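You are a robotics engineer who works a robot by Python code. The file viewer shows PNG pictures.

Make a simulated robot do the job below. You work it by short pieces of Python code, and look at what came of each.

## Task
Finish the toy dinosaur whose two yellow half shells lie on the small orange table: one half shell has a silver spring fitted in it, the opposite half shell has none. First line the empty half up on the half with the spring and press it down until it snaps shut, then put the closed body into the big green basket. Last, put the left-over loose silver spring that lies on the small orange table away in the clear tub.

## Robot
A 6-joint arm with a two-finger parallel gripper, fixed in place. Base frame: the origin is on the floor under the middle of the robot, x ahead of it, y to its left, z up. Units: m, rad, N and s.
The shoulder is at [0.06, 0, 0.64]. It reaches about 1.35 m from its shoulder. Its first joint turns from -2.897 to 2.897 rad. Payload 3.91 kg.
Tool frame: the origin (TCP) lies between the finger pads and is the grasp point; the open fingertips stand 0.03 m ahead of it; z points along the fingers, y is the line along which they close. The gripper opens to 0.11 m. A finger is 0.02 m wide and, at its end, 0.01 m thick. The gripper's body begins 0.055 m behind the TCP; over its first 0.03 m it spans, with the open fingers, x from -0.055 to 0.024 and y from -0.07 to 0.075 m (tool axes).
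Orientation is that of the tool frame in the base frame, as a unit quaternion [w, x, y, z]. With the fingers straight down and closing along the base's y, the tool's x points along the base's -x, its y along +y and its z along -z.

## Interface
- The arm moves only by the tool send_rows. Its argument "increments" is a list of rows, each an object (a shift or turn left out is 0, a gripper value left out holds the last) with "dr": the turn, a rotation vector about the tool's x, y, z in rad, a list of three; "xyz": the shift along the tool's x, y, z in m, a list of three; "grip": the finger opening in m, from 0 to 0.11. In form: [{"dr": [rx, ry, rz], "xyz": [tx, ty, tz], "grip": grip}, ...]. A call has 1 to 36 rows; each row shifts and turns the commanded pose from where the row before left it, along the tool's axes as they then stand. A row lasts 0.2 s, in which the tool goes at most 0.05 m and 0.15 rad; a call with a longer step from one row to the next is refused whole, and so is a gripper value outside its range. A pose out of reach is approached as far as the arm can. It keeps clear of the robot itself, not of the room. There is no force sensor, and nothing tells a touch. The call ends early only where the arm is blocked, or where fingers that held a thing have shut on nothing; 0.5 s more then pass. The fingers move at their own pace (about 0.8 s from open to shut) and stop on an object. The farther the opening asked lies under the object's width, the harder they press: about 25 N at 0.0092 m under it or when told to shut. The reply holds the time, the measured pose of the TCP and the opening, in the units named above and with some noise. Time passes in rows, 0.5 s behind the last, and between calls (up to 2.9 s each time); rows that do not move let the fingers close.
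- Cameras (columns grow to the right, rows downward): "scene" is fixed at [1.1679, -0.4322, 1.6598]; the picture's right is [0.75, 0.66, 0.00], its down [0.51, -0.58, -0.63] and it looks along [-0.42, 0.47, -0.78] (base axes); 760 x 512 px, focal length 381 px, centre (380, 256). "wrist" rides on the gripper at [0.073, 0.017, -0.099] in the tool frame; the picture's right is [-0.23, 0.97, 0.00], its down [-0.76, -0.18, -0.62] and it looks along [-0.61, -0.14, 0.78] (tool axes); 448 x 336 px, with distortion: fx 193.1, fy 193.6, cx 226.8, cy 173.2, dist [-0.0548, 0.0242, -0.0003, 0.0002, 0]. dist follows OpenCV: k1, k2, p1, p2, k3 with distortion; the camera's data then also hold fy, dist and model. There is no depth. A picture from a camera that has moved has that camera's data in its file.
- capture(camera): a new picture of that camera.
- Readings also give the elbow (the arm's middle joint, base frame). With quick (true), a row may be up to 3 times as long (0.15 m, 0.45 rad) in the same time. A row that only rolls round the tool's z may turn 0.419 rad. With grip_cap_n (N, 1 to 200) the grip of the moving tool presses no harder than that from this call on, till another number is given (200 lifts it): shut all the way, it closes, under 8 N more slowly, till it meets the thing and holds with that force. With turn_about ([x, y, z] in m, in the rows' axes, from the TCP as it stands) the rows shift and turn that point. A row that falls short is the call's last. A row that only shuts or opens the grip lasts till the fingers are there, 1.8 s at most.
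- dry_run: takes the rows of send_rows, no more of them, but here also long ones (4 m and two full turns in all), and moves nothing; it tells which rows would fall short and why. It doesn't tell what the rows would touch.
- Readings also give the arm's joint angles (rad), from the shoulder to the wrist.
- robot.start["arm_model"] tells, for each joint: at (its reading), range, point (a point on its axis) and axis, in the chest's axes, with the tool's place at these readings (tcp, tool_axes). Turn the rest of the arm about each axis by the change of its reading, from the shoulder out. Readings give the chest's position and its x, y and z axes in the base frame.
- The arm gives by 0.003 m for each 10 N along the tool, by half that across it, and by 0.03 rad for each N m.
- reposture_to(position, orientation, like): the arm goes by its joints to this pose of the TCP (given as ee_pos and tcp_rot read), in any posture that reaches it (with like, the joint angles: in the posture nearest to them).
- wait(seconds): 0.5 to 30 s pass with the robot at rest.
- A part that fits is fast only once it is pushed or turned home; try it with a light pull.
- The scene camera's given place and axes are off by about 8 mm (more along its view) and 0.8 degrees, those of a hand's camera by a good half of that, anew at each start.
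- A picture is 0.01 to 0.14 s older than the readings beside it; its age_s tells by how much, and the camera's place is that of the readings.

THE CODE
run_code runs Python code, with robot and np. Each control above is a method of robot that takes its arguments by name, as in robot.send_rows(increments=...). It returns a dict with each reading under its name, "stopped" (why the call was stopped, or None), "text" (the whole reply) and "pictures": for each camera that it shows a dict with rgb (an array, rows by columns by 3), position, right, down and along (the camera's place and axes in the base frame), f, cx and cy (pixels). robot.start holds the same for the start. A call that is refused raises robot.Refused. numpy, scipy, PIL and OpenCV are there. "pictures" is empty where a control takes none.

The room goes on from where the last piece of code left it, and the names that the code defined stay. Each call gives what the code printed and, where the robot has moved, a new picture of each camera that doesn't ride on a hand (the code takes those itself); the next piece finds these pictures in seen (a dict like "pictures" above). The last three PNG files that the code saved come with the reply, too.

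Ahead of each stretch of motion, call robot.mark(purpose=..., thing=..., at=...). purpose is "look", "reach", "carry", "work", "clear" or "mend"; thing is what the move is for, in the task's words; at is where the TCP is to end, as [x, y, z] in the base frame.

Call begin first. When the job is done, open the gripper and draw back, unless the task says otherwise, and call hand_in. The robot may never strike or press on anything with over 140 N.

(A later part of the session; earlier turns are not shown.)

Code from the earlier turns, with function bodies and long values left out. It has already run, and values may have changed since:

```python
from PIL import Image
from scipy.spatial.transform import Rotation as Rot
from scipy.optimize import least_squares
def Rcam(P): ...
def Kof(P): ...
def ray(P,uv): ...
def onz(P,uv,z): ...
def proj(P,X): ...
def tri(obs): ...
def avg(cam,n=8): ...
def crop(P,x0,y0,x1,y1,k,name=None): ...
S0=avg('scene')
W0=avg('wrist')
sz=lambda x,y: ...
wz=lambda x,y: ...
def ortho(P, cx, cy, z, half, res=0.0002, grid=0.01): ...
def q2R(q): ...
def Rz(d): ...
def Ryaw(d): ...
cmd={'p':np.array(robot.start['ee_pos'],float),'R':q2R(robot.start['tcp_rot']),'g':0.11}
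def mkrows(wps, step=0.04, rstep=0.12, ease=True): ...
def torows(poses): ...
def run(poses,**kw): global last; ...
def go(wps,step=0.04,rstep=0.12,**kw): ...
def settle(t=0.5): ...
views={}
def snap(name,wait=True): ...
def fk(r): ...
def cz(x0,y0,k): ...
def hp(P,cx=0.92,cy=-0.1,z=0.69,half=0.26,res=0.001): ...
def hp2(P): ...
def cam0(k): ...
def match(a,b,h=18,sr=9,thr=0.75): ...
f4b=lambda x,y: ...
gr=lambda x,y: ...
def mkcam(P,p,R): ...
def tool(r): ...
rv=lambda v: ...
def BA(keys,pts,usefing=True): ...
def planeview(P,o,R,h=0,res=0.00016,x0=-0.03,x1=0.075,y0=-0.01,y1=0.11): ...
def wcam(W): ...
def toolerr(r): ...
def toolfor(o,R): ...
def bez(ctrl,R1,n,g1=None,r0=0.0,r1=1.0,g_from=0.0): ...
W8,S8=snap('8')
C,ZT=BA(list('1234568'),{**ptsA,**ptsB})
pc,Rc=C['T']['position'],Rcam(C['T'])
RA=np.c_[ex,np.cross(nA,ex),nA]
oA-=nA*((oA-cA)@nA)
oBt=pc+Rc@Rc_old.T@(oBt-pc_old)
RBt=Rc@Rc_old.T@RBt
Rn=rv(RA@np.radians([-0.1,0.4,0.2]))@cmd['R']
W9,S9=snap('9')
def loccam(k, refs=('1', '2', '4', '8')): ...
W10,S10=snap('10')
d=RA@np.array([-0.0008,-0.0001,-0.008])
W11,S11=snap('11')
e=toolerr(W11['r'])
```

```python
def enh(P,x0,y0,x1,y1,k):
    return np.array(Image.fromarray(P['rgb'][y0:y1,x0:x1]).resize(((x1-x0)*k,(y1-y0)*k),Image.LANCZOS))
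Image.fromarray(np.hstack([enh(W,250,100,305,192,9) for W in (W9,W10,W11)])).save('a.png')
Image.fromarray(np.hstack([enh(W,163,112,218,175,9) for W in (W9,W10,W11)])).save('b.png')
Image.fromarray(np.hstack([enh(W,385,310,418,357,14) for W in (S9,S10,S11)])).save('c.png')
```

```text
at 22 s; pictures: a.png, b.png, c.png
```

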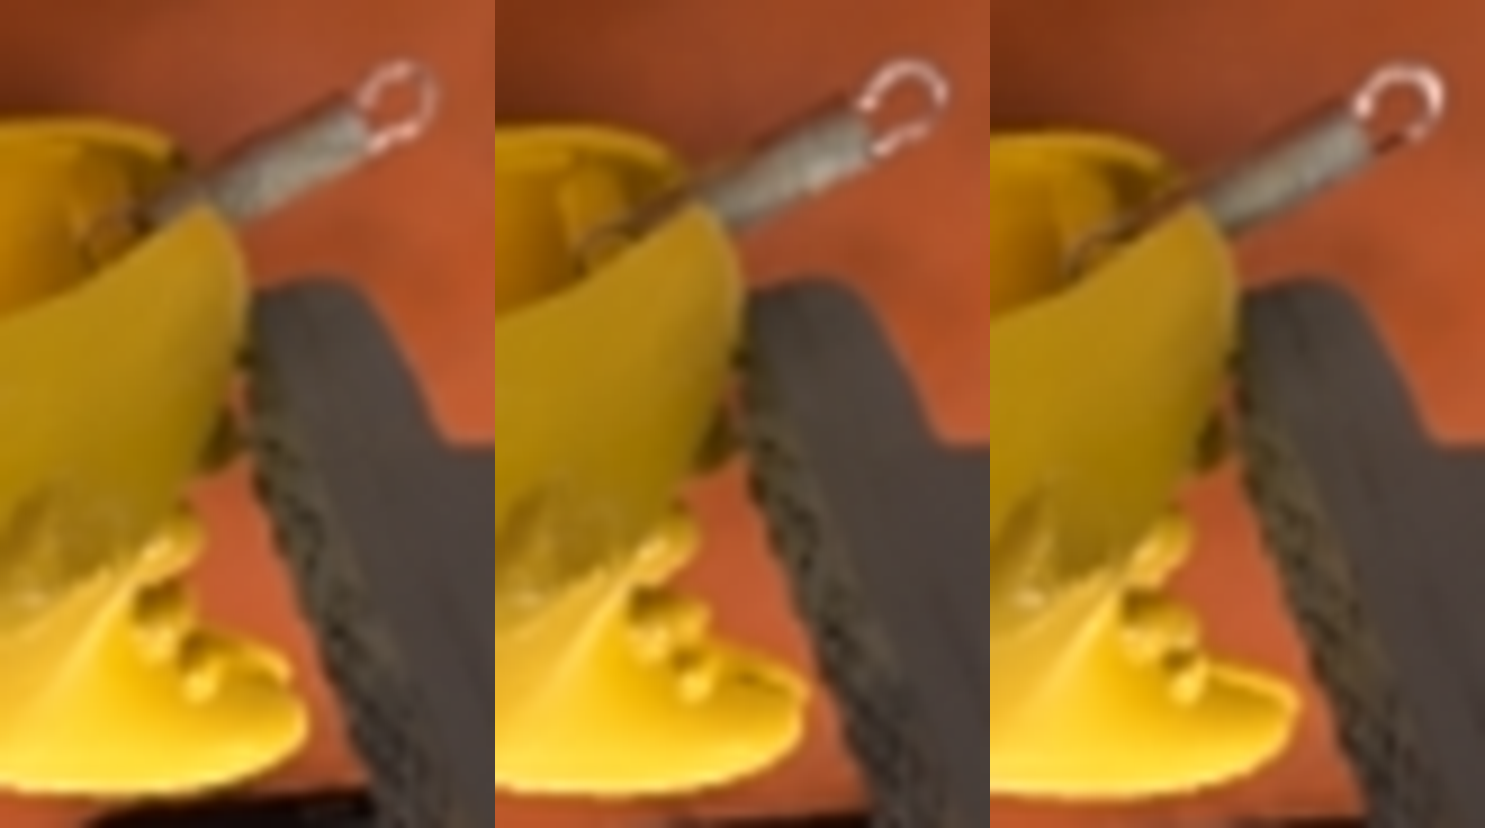

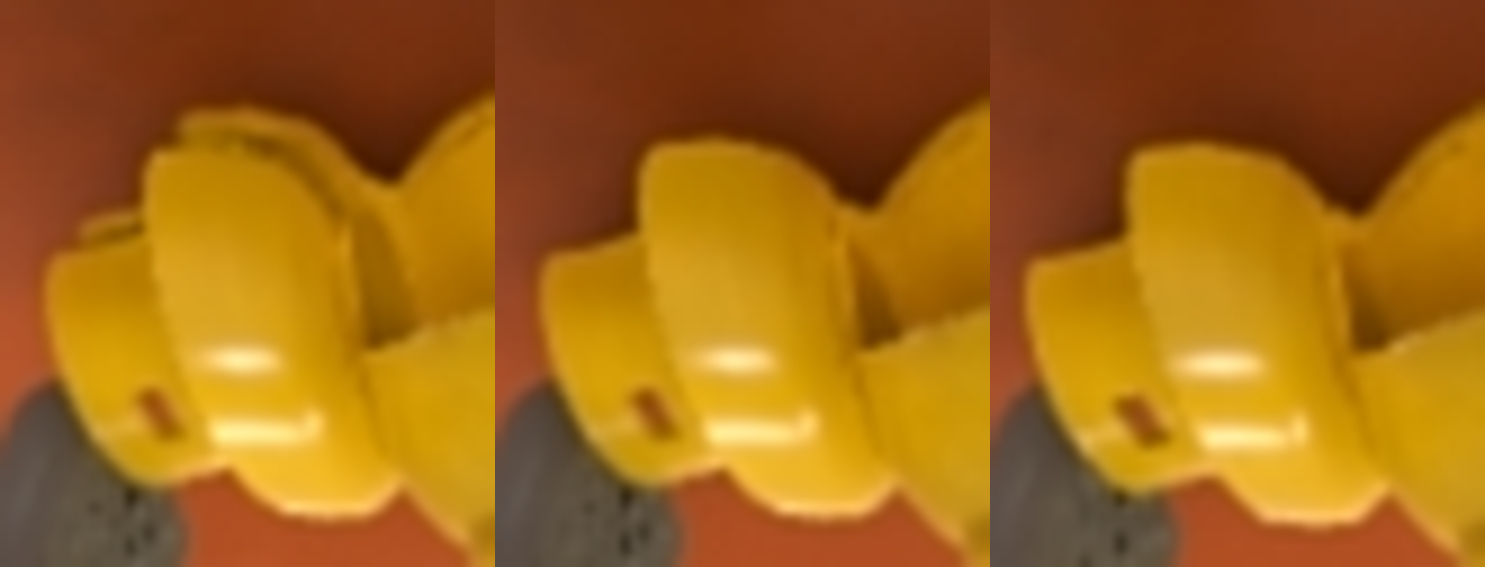

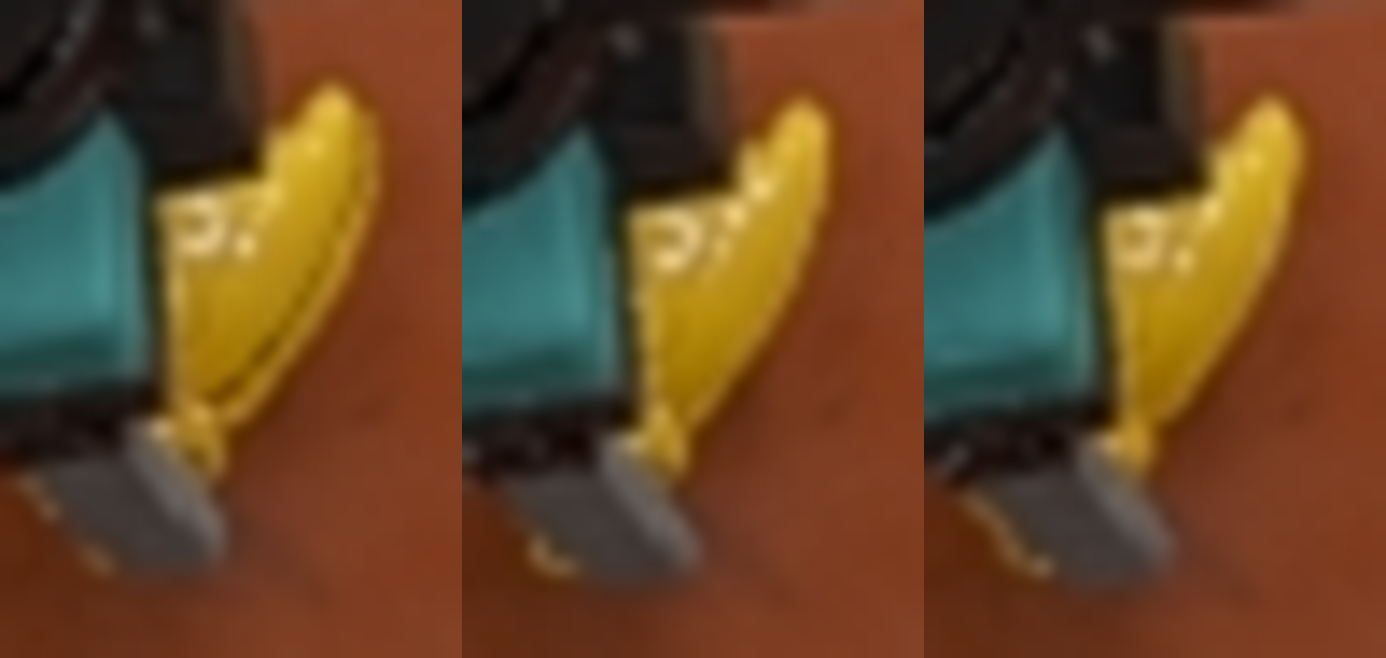

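```python
d=RA@np.array([-0.0006,-0.0001,-0.003])
r=go([(cmd['p']+d,None,None)],step=0.0021)
W12,S12=snap('12',wait=False);e=toolerr(W12['r']);print(RA.T@e[0],RA.T@e[1])
loccam('12')
Image.fromarray(np.hstack([enh(W,250,100,305,192,9) for W in (W10,W11,W12)])).save('c.png')
```

```text
t 22.2 pos [0.8606, -0.0303, 0.7527] err mm [-2.1 -2.2 12.4] rot err [0.009  0.0016 0.0018] open 0.0791 stopped None q [0.108, 0.393, 0.0, 1.674, 0.342, 0.977, -1.044]
[0.0024 0.0003 0.011 ] [ 0.0073 -0.0057  0.0032]
corr [-0.0012 -0.0013  0.0005  0.0005  0.0003 -0.0007] {'1': 14, '2': 10, '4': 16, '8': 58}
B in A [ 1.1255 -0.2593 -1.8777] [ 0.5523 -0.5403  0.2823]
at 22 s; pictures: scene, b.png, a.png, c.png
```

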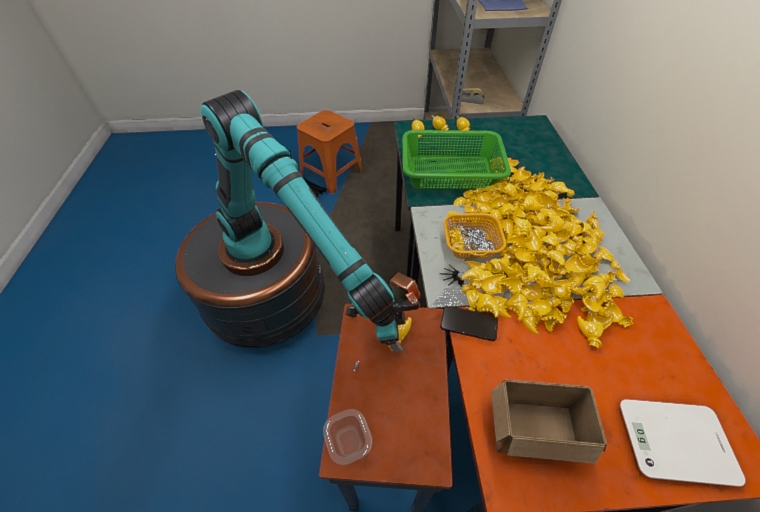

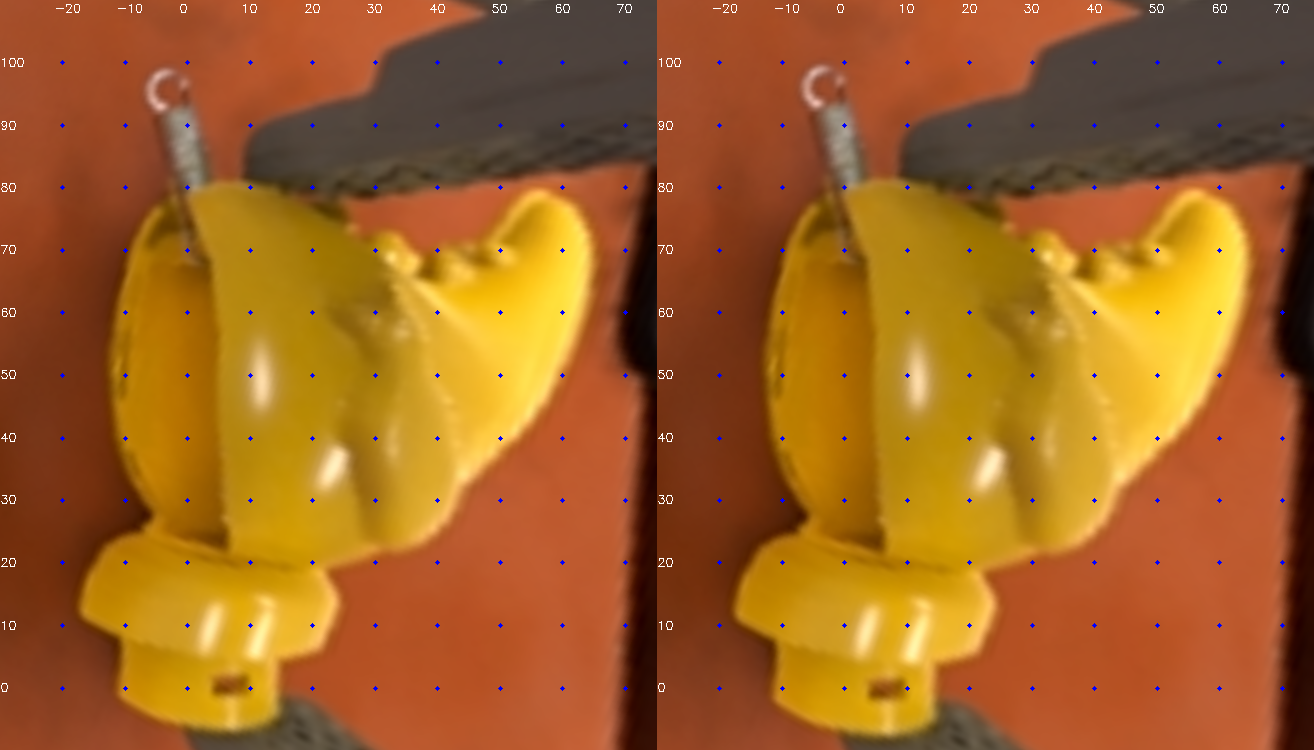

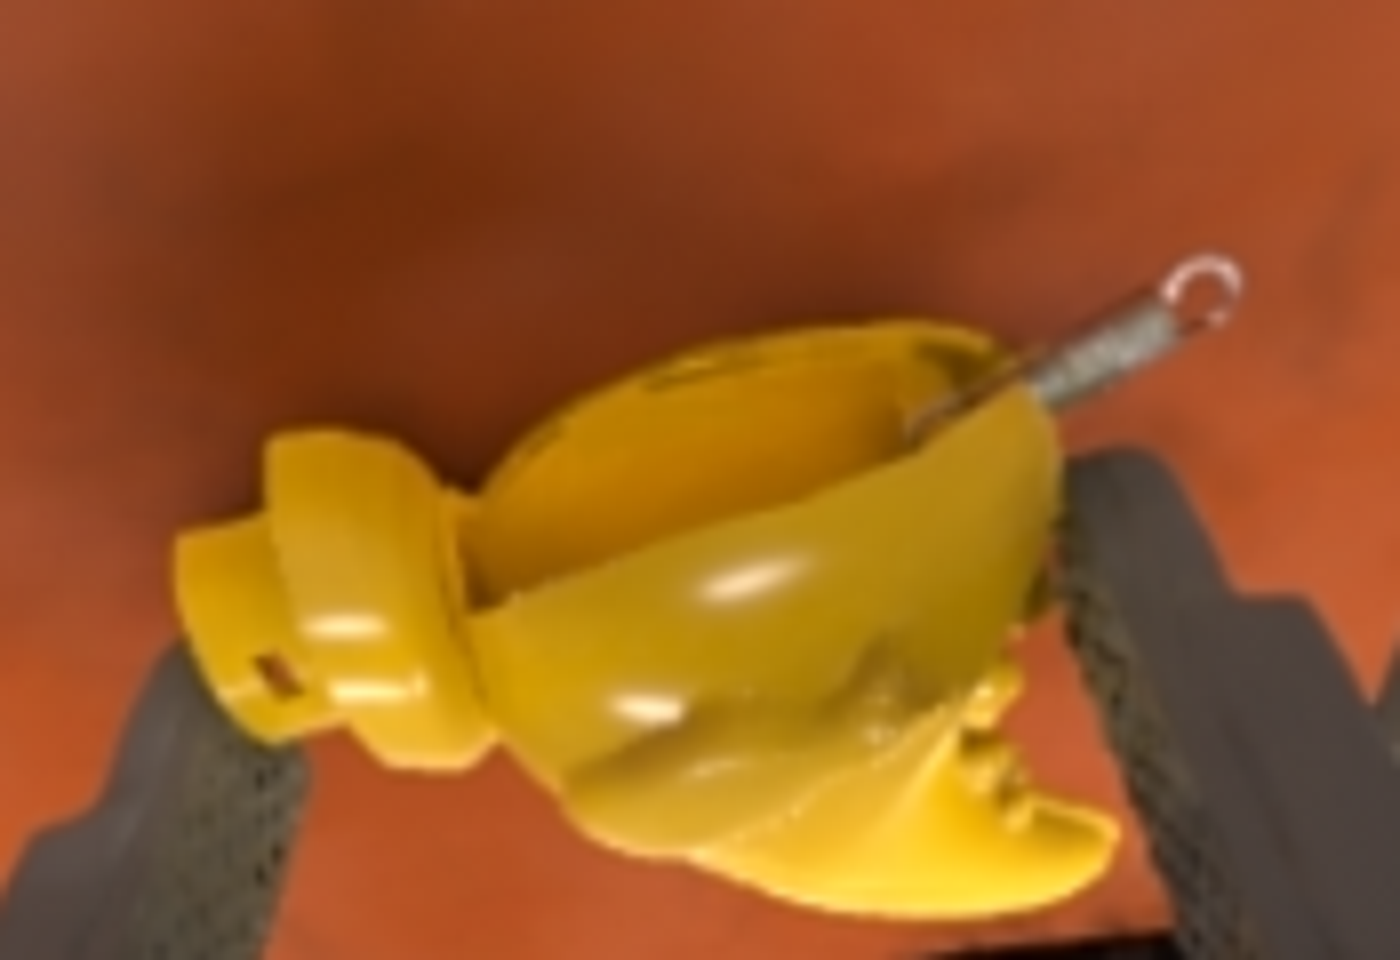

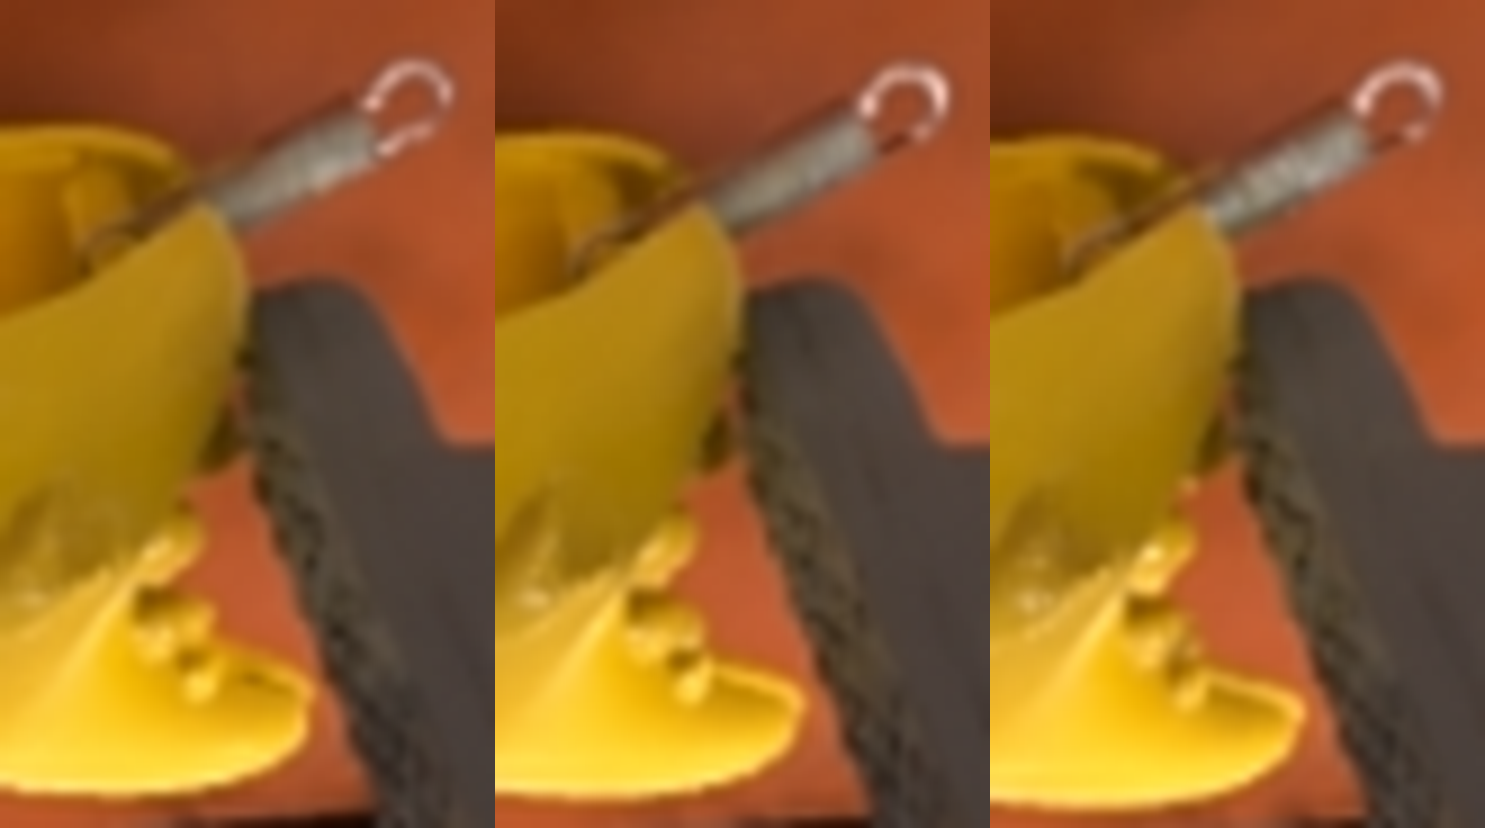

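```python
p1=cmd['p']+RA@np.array([0.0012,0,0.0115]);p2=p1+np.array([0,0,0.03])
robot.mark(purpose='work',thing='the closed body',at=p2.tolist())
r=run(mkrows([(p1,None,None),(p1+[0,0,0.006],None,None)],step=0.0061)+[(p1+[0,0,0.017],cmd['R'],cmd['g']),(p2,cmd['R'],cmd['g'])])
W13,S13=snap('13',wait=False)
loccam('13')
crop(S13,385,110,525,210,9,'b.png')
```

```text
t 24.0 pos [0.8605, -0.0333, 0.7841] err mm [-1.2 -3.1  2.5] rot err [ 0.0078 -0.0014  0.0039] open 0.079 stopped None q [0.112, 0.367, 0.0, 1.646, 0.328, 1.026, -1.023]
corr [ 0.001  -0.0012  0.0015 -0.     -0.0014 -0.0001] {'1': 18, '2': 16, '4': 24, '8': 66}
B in A [ 8.7173  0.1804 30.3046] [ 0.3253 -0.4585  0.1899]
at 24 s; pictures: scene, a.png, c.png, b.png
```

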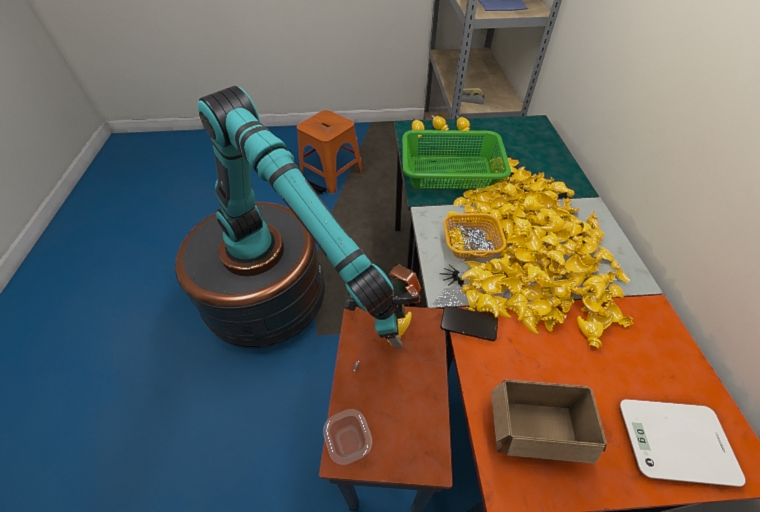

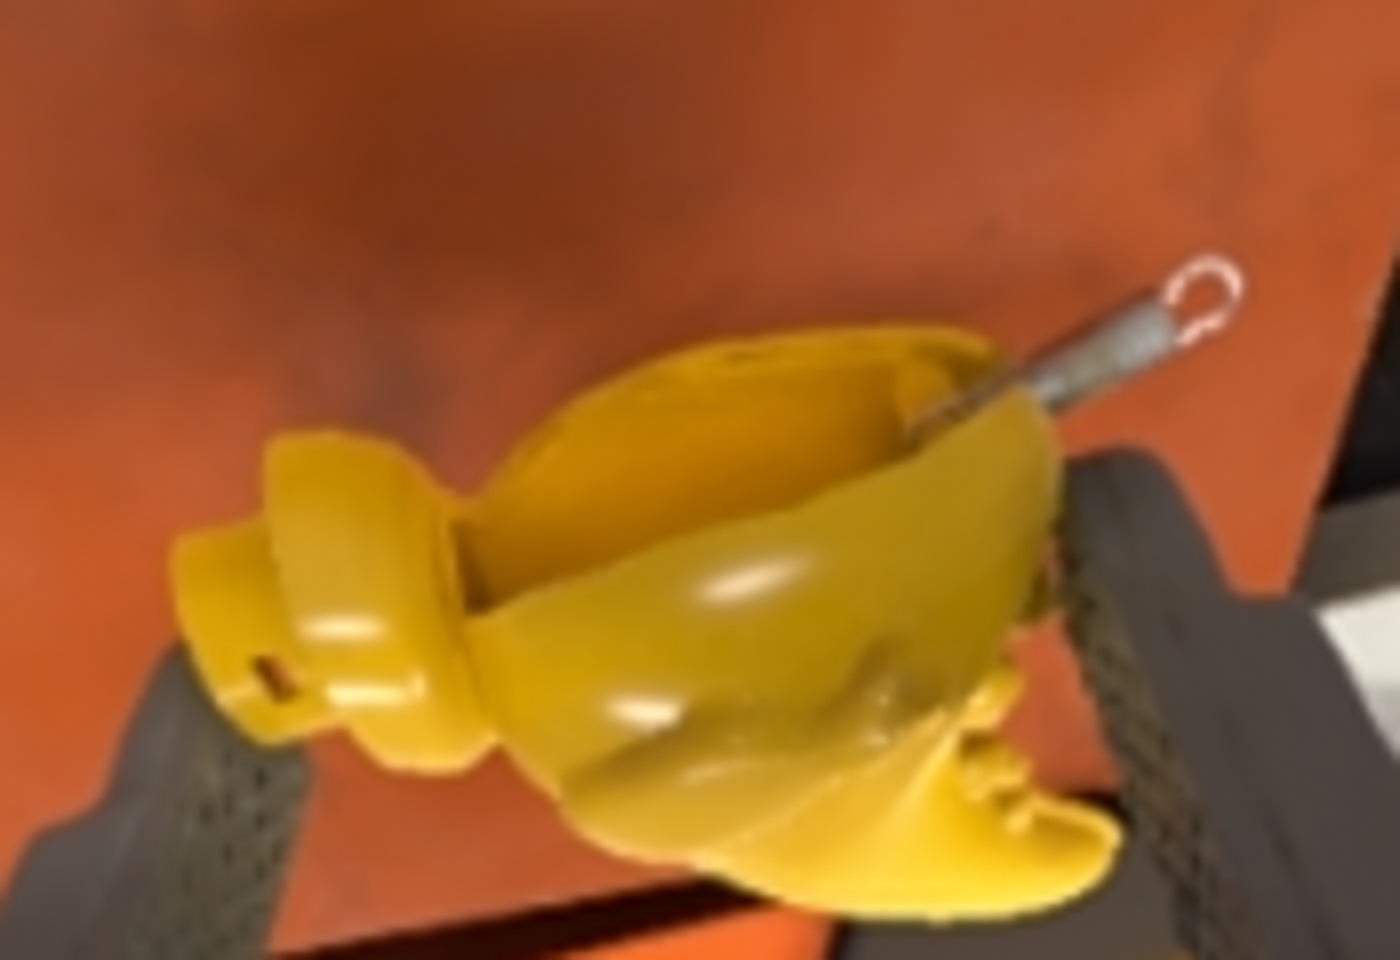

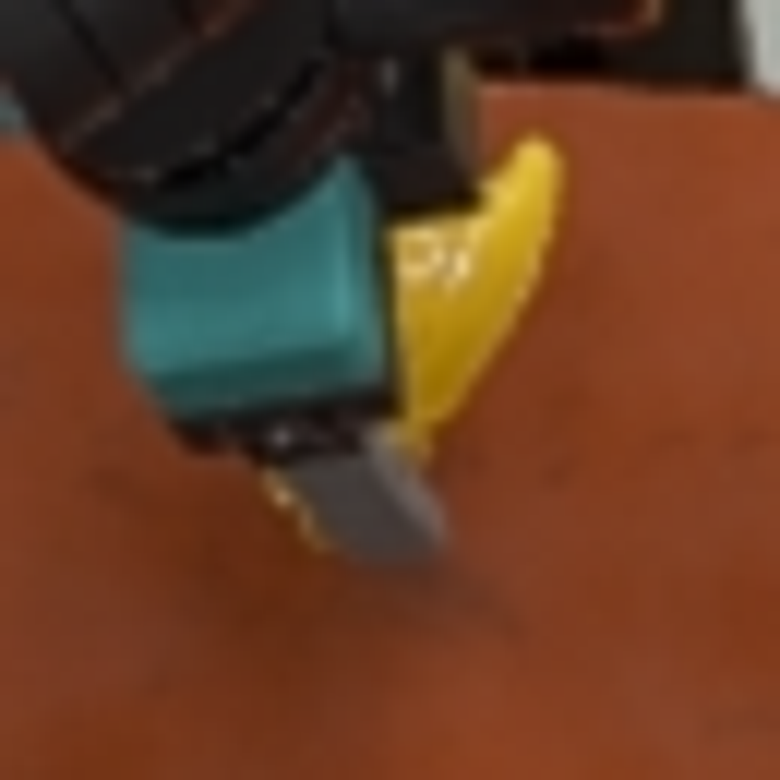

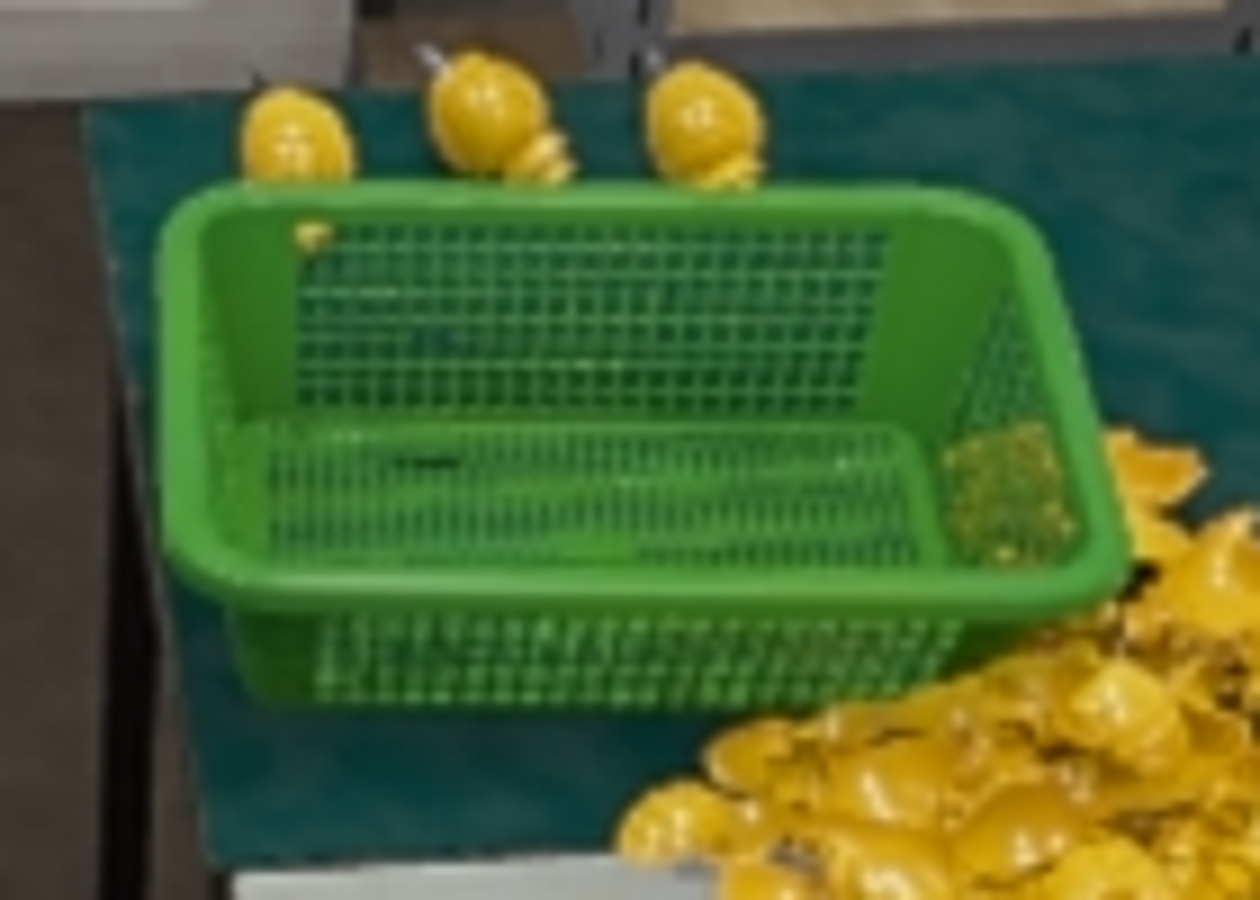

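```python
fb=cz(385,110,9);CS=C['S'];C['0']=wcam(W0)
print(tri([(CS,fb(232,872)),(C['0'],wz(1080,140))]),tri([(CS,sz(768,105)),(C['1'],wz(968,372)),(C['2'],wz(1108,238))]))
fl=onz(CS,[fb(235,425),fb(915,425),fb(965,705),fb(250,708)],0.70);print(fl,fl.mean(0))
for z in (0.79,0.81,0.83,0.85):
    rim=onz(CS,[fb(165,185),fb(1030,185),fb(1145,595),fb(160,595)],z);print(z,rim.mean(0),np.linalg.norm(rim-np.roll(rim,1,0),axis=1))
print(onz(CS,[fb(165,185),fb(1030,185),fb(1145,595),fb(160,595)],0.82))
# hand extent: copper part in tool frame
for nm,a,b in (('copper top',(375,92),(423,249)),('copper bottom',(375,125),(421,281))):
    print(nm,a,b)
    from scipy.optimize import least_squares as ls
    s=ls(lambda x:np.r_[proj(CS,C['0']['tool'][0]+C['0']['tool'][1]@x)[0]-a,proj(CS,C['1']['tool'][0]+C['1']['tool'][1]@x)[0]-b],np.zeros(3));print(s.x,s.fun)
```

```text
(array([0.5609, 0.4262, 0.7017]), [array([ 0.2, -0.2]), array([-0.6, -0.1])]) (array([0.8708, 0.1158, 0.701 ]), [array([ 0.3, -0.3]), array([-0.4,  0.4]), array([-0.8, -0.6])])
[[0.3691 0.6703 0.7   ]
 [0.6103 0.8789 0.7   ]
 [0.7327 0.7166 0.7   ]
 [0.5011 0.5133 0.7   ]] [0.5533 0.6948 0.7   ]
0.79 [0.5493 0.7037 0.79  ] [0.3016 0.3977 0.301  0.3971]
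0.81 [0.5636 0.6775 0.81  ] [0.2947 0.3885 0.2941 0.388 ]
0.83 [0.5779 0.6512 0.83  ] [0.2877 0.3794 0.2872 0.3789]
0.85 [0.5923 0.625  0.85  ] [0.2808 0.3703 0.2803 0.3697]
[[0.3348 0.6527 0.82  ]
 [0.6254 0.9035 0.82  ]
 [0.8064 0.6761 0.82  ]
 [0.5165 0.4251 0.82  ]]
copper top (375, 92) (423, 249)
[-0.0454  0.077  -0.1359] [ 0.9319 -0.0644 -0.9295 -0.0366]
copper bottom (375, 125) (421, 281)
[-0.0826  0.0367 -0.0833] [ 1.7028 -0.1178 -1.6992 -0.0669]
at 24 s; pictures: none, as the robot has not moved
```

```python
tgt=np.array([0.555,0.69,0.86])
path=bez([cmd['p']+[-0.01,0.02,0.22],tgt+[0.01,-0.02,0.20],tgt],Ryaw(43),23,r1=0.7)
for p,R,g in path: print(p)
dr=robot.dry_run(increments=torows(path))['text'];print(dr)
if 'every row' in dr:
    robot.mark(purpose='carry',thing='the closed body',at=[0.555,0.69,0.76])
    r=run(path)
    W14,S14=snap('14');C['14']=wcam(W14)
    crop(W14,0,0,448,336,3,'w.png');crop(S14,385,90,525,210,8,'b.png')
```

```text
max step 0.04226419813955935 0.020001484928143964
[ 0.8604 -0.0273  0.7982]
[ 0.8549 -0.0147  0.8289]
[0.8441 0.0103 0.8611]
[0.831  0.041  0.8869]
[0.8166 0.0747 0.9079]
[0.8015 0.1102 0.9251]
[0.786  0.1469 0.9394]
[0.7701 0.1842 0.9512]
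[0.7541 0.2221 0.9609]
[0.7379 0.2603 0.9687]
[0.7215 0.2988 0.9747]
[0.7051 0.3375 0.979 ]
[0.6887 0.3764 0.9816]
[0.6722 0.4153 0.9824]
[0.6557 0.4542 0.9813]
[0.6392 0.493  0.9781]
[0.6229 0.5315 0.9725]
[0.6067 0.5696 0.9637]
[0.5909 0.6066 0.9509]
[0.576  0.6415 0.9325]
[0.5632 0.6713 0.9056]
[0.5565 0.6867 0.8765]
[0.555 0.69  0.86 ]
every row is in reach
t 29.6 pos [0.5534, 0.6902, 0.8609] err mm [-1.6  0.2  0.9] rot err [-0.0019 -0.0007 -0.0014] open 0.079 stopped None q [-0.951, 0.45, 0.0, 1.356, -0.002, 1.33, 0.202]
settled [0.5528, 0.689, 0.8601] err mm [-2.2 -1.   0.1] rot [-0.0019 -0.0007 -0.0014] open 0.079
at 30 s; pictures: scene, w.png, b.png
```

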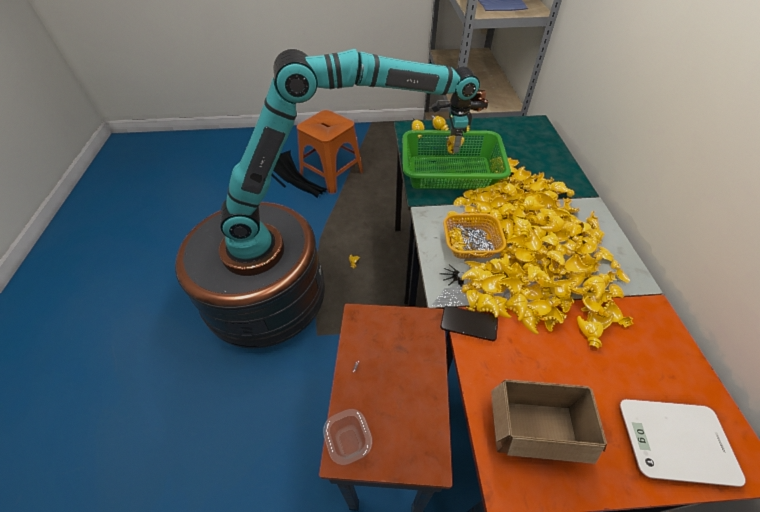

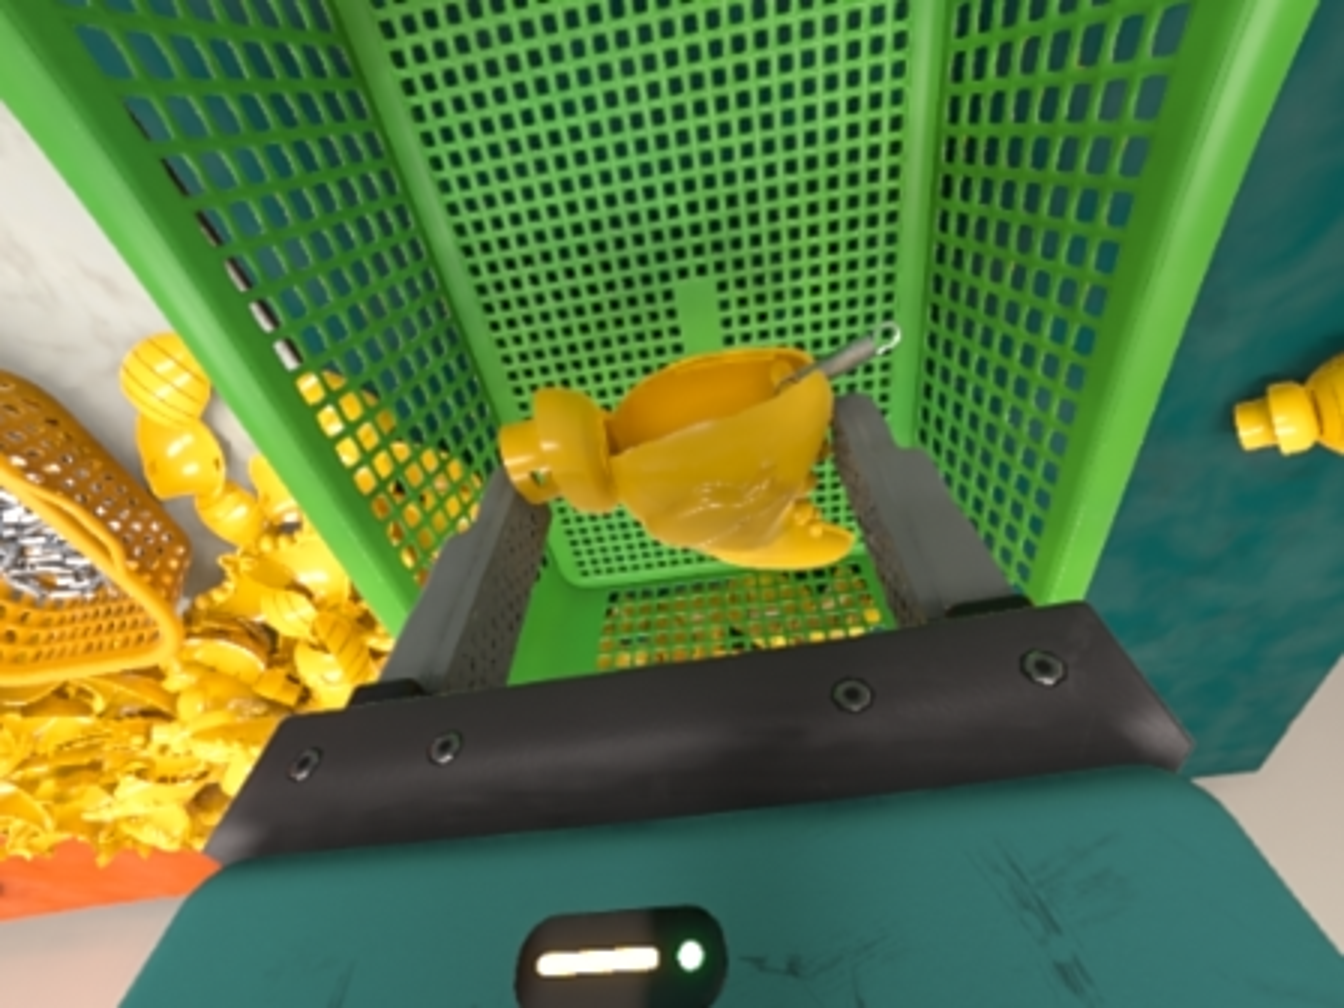

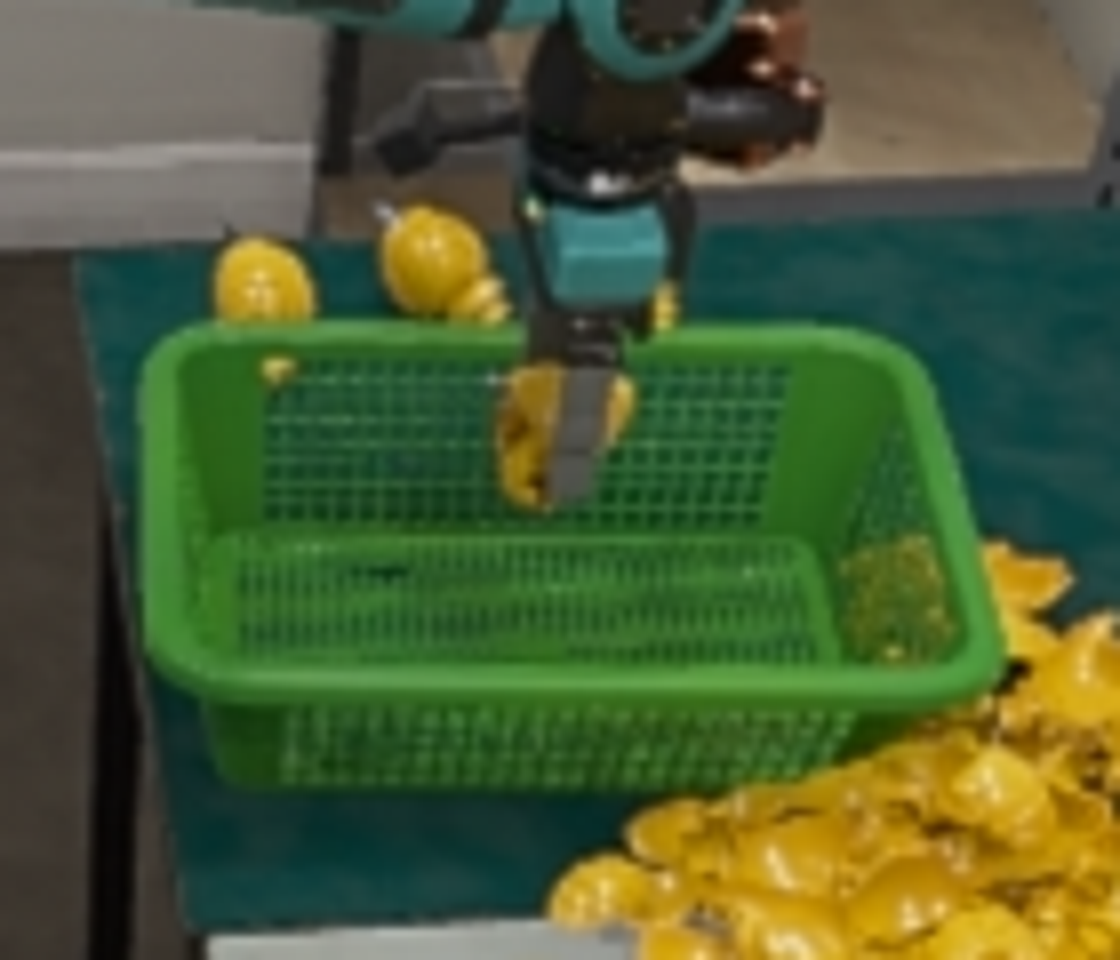

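```python
r=go([([0.555,0.69,0.78],None,None)],step=0.027)
W15,S15=snap('15');C['15']=wcam(W15)
best=[]
for z in np.arange(0.692,0.722,0.001):
    a=ortho(C['14'],0.513,0.651,z,0.017,0.0004,0)[...,1].astype(float);b=ortho(C['15'],0.513,0.651,z,0.017,0.0004,0)[...,1].astype(float)
    sc=[np.corrcoef(a.ravel(),b.ravel())[0,1]]
    for cx,cy in((0.555,0.625),(0.48,0.69)):
        a=ortho(C['14'],cx,cy,z,0.015,0.0004,0)[...,1].astype(float);b=ortho(C['15'],cx,cy,z,0.015,0.0004,0)[...,1].astype(float);sc.append(np.corrcoef(a.ravel(),b.ravel())[0,1])
    best.append([z]+sc)
best=np.array(best);print([(best[best[:,i].argmax(),0].round(3),best[:,i].max().round(2)) for i in (1,2,3)],C['15']['tool'][0])
crop(W15,0,0,448,336,3,'w.png')
```

```text
t 31.5 pos [0.555, 0.6868, 0.7835] err mm [ 0.  -3.2  3.5] rot err [-0.0019 -0.0007 -0.0014] open 0.079 stopped None q [-0.948, 0.478, 0.0, 1.457, -0.002, 1.203, 0.201]
settled [0.5552, 0.6868, 0.783] err mm [ 0.2 -3.2  3. ] rot [-0.0019 -0.0007 -0.0014] open 0.079
[(np.float64(0.712), np.float64(0.9)), (np.float64(0.712), np.float64(0.93)), (np.float64(0.701), np.float64(0.94))] [0.5539 0.6875 0.7845]
at 32 s; pictures: scene, w.png
```

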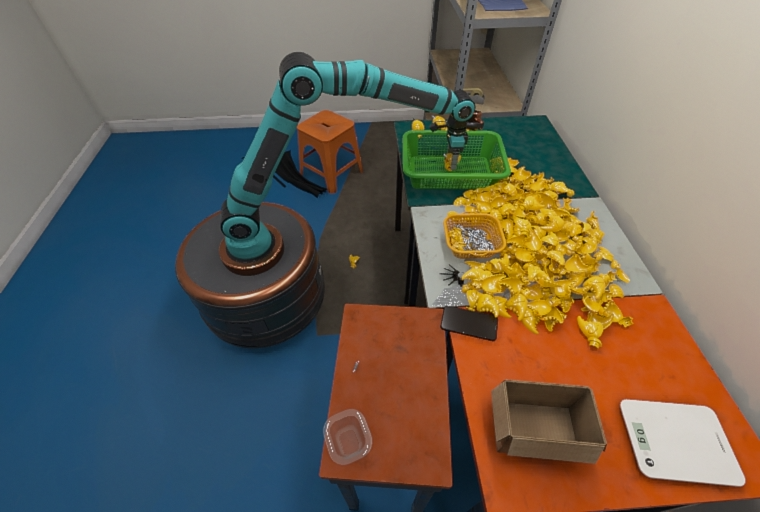

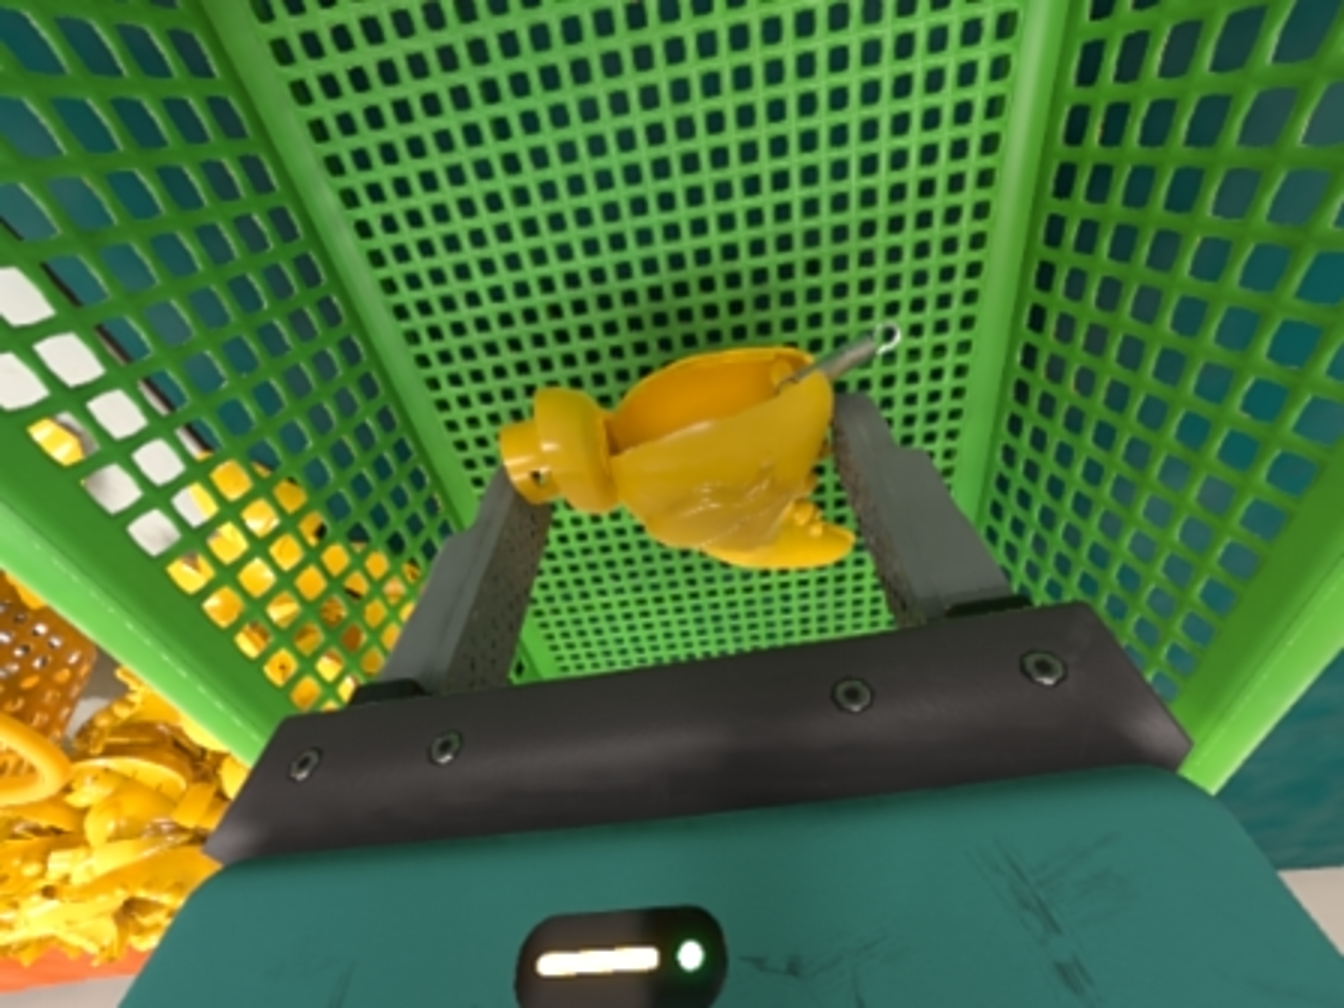

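```python
from scipy.ndimage import map_coordinates
u=Rz(41)[:,0];v=Rz(41)[:,1]
A_,B_=np.meshgrid(np.arange(-0.08,-0.045,0.0007),np.arange(-0.07,0.07,0.0007))
G=np.array([0.555,0.69,0])+A_.reshape(-1,1)*u+B_.reshape(-1,1)*v
def samp(P,X):
    uv=proj(P,X);return map_coordinates(P['rgb'][...,1].astype(float),[uv[:,1],uv[:,0]],order=1,mode='nearest')
from scipy.optimize import minimize
for z0 in (0.700,0.706,0.712):
    f=lambda x:-np.corrcoef(samp(C['14'],G+[0,0,x[0]/1e3]),samp(C['15'],G+[x[1]/1e3,x[2]/1e3,x[0]/1e3]))[0,1]
    x0=np.array([z0*1e3,0,0]);s=minimize(f,x0,method='Nelder-Mead',options=dict(initial_simplex=np.vstack([x0,x0+np.eye(3)]),xatol=0.05));print(s.x,s.fun)
```

```text
[707.4602   0.4535  -0.5617] -0.9865388059915423
[707.4441   0.4541  -0.5597] -0.9865388002589666
[707.4363   0.4541  -0.5582] -0.9865378029358337
at 32 s; pictures: none, as the robot has not moved
```

```python
p=cmd['p'].copy();R=cmd['R'];g=cmd['g']
r=run([(p-[0,0,0.011],R,g),(p-[0,0,0.019],R,g),(p-[0,0,0.023],R,g)])
print(tool(r)[0])
robot.mark(purpose='clear',thing='the closed body',at=[0.555,0.69,0.85])
p=cmd['p'].copy()
r=run([(p,R,0.082),(p,R,0.102)])
W16,S16=snap('16',wait=False);C['16']=wcam(W16)
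crop(W16,100,60,360,230,5,'w.png')
# loose spring
for k,(x,y) in {'2':(383,458),'3':(383,446),'1':(422,495)}.items(): pass
ims=[ortho(C[k],0.836,-0.162,ZT+0.0028,0.028,0.00012,0.01) for k in ('2','3','4','S')]
Image.fromarray(np.vstack([np.hstack(ims[:2]),np.hstack(ims[2:])])).save('a.png')
crop(S0,310,398,385,475,12,'b.png')
```

```text
t 33.1 pos [0.5544, 0.6877, 0.7603] err mm [-0.6 -2.3  3.3] rot err [-0.0019 -0.0007 -0.0014] open 0.079 stopped None q [-0.949, 0.49, 0.0, 1.48, -0.002, 1.166, 0.201]
[0.5537 0.6886 0.7623]
t 33.9 pos [0.5546, 0.6878, 0.7599] err mm [-0.4 -2.2  2.9] rot err [-0.0026  0.0011 -0.0014] open 0.1021 stopped None q [-0.949, 0.492, 0.0, 1.478, -0.002, 1.168, 0.201]
at 34 s; pictures: scene, w.png, a.png, b.png
```

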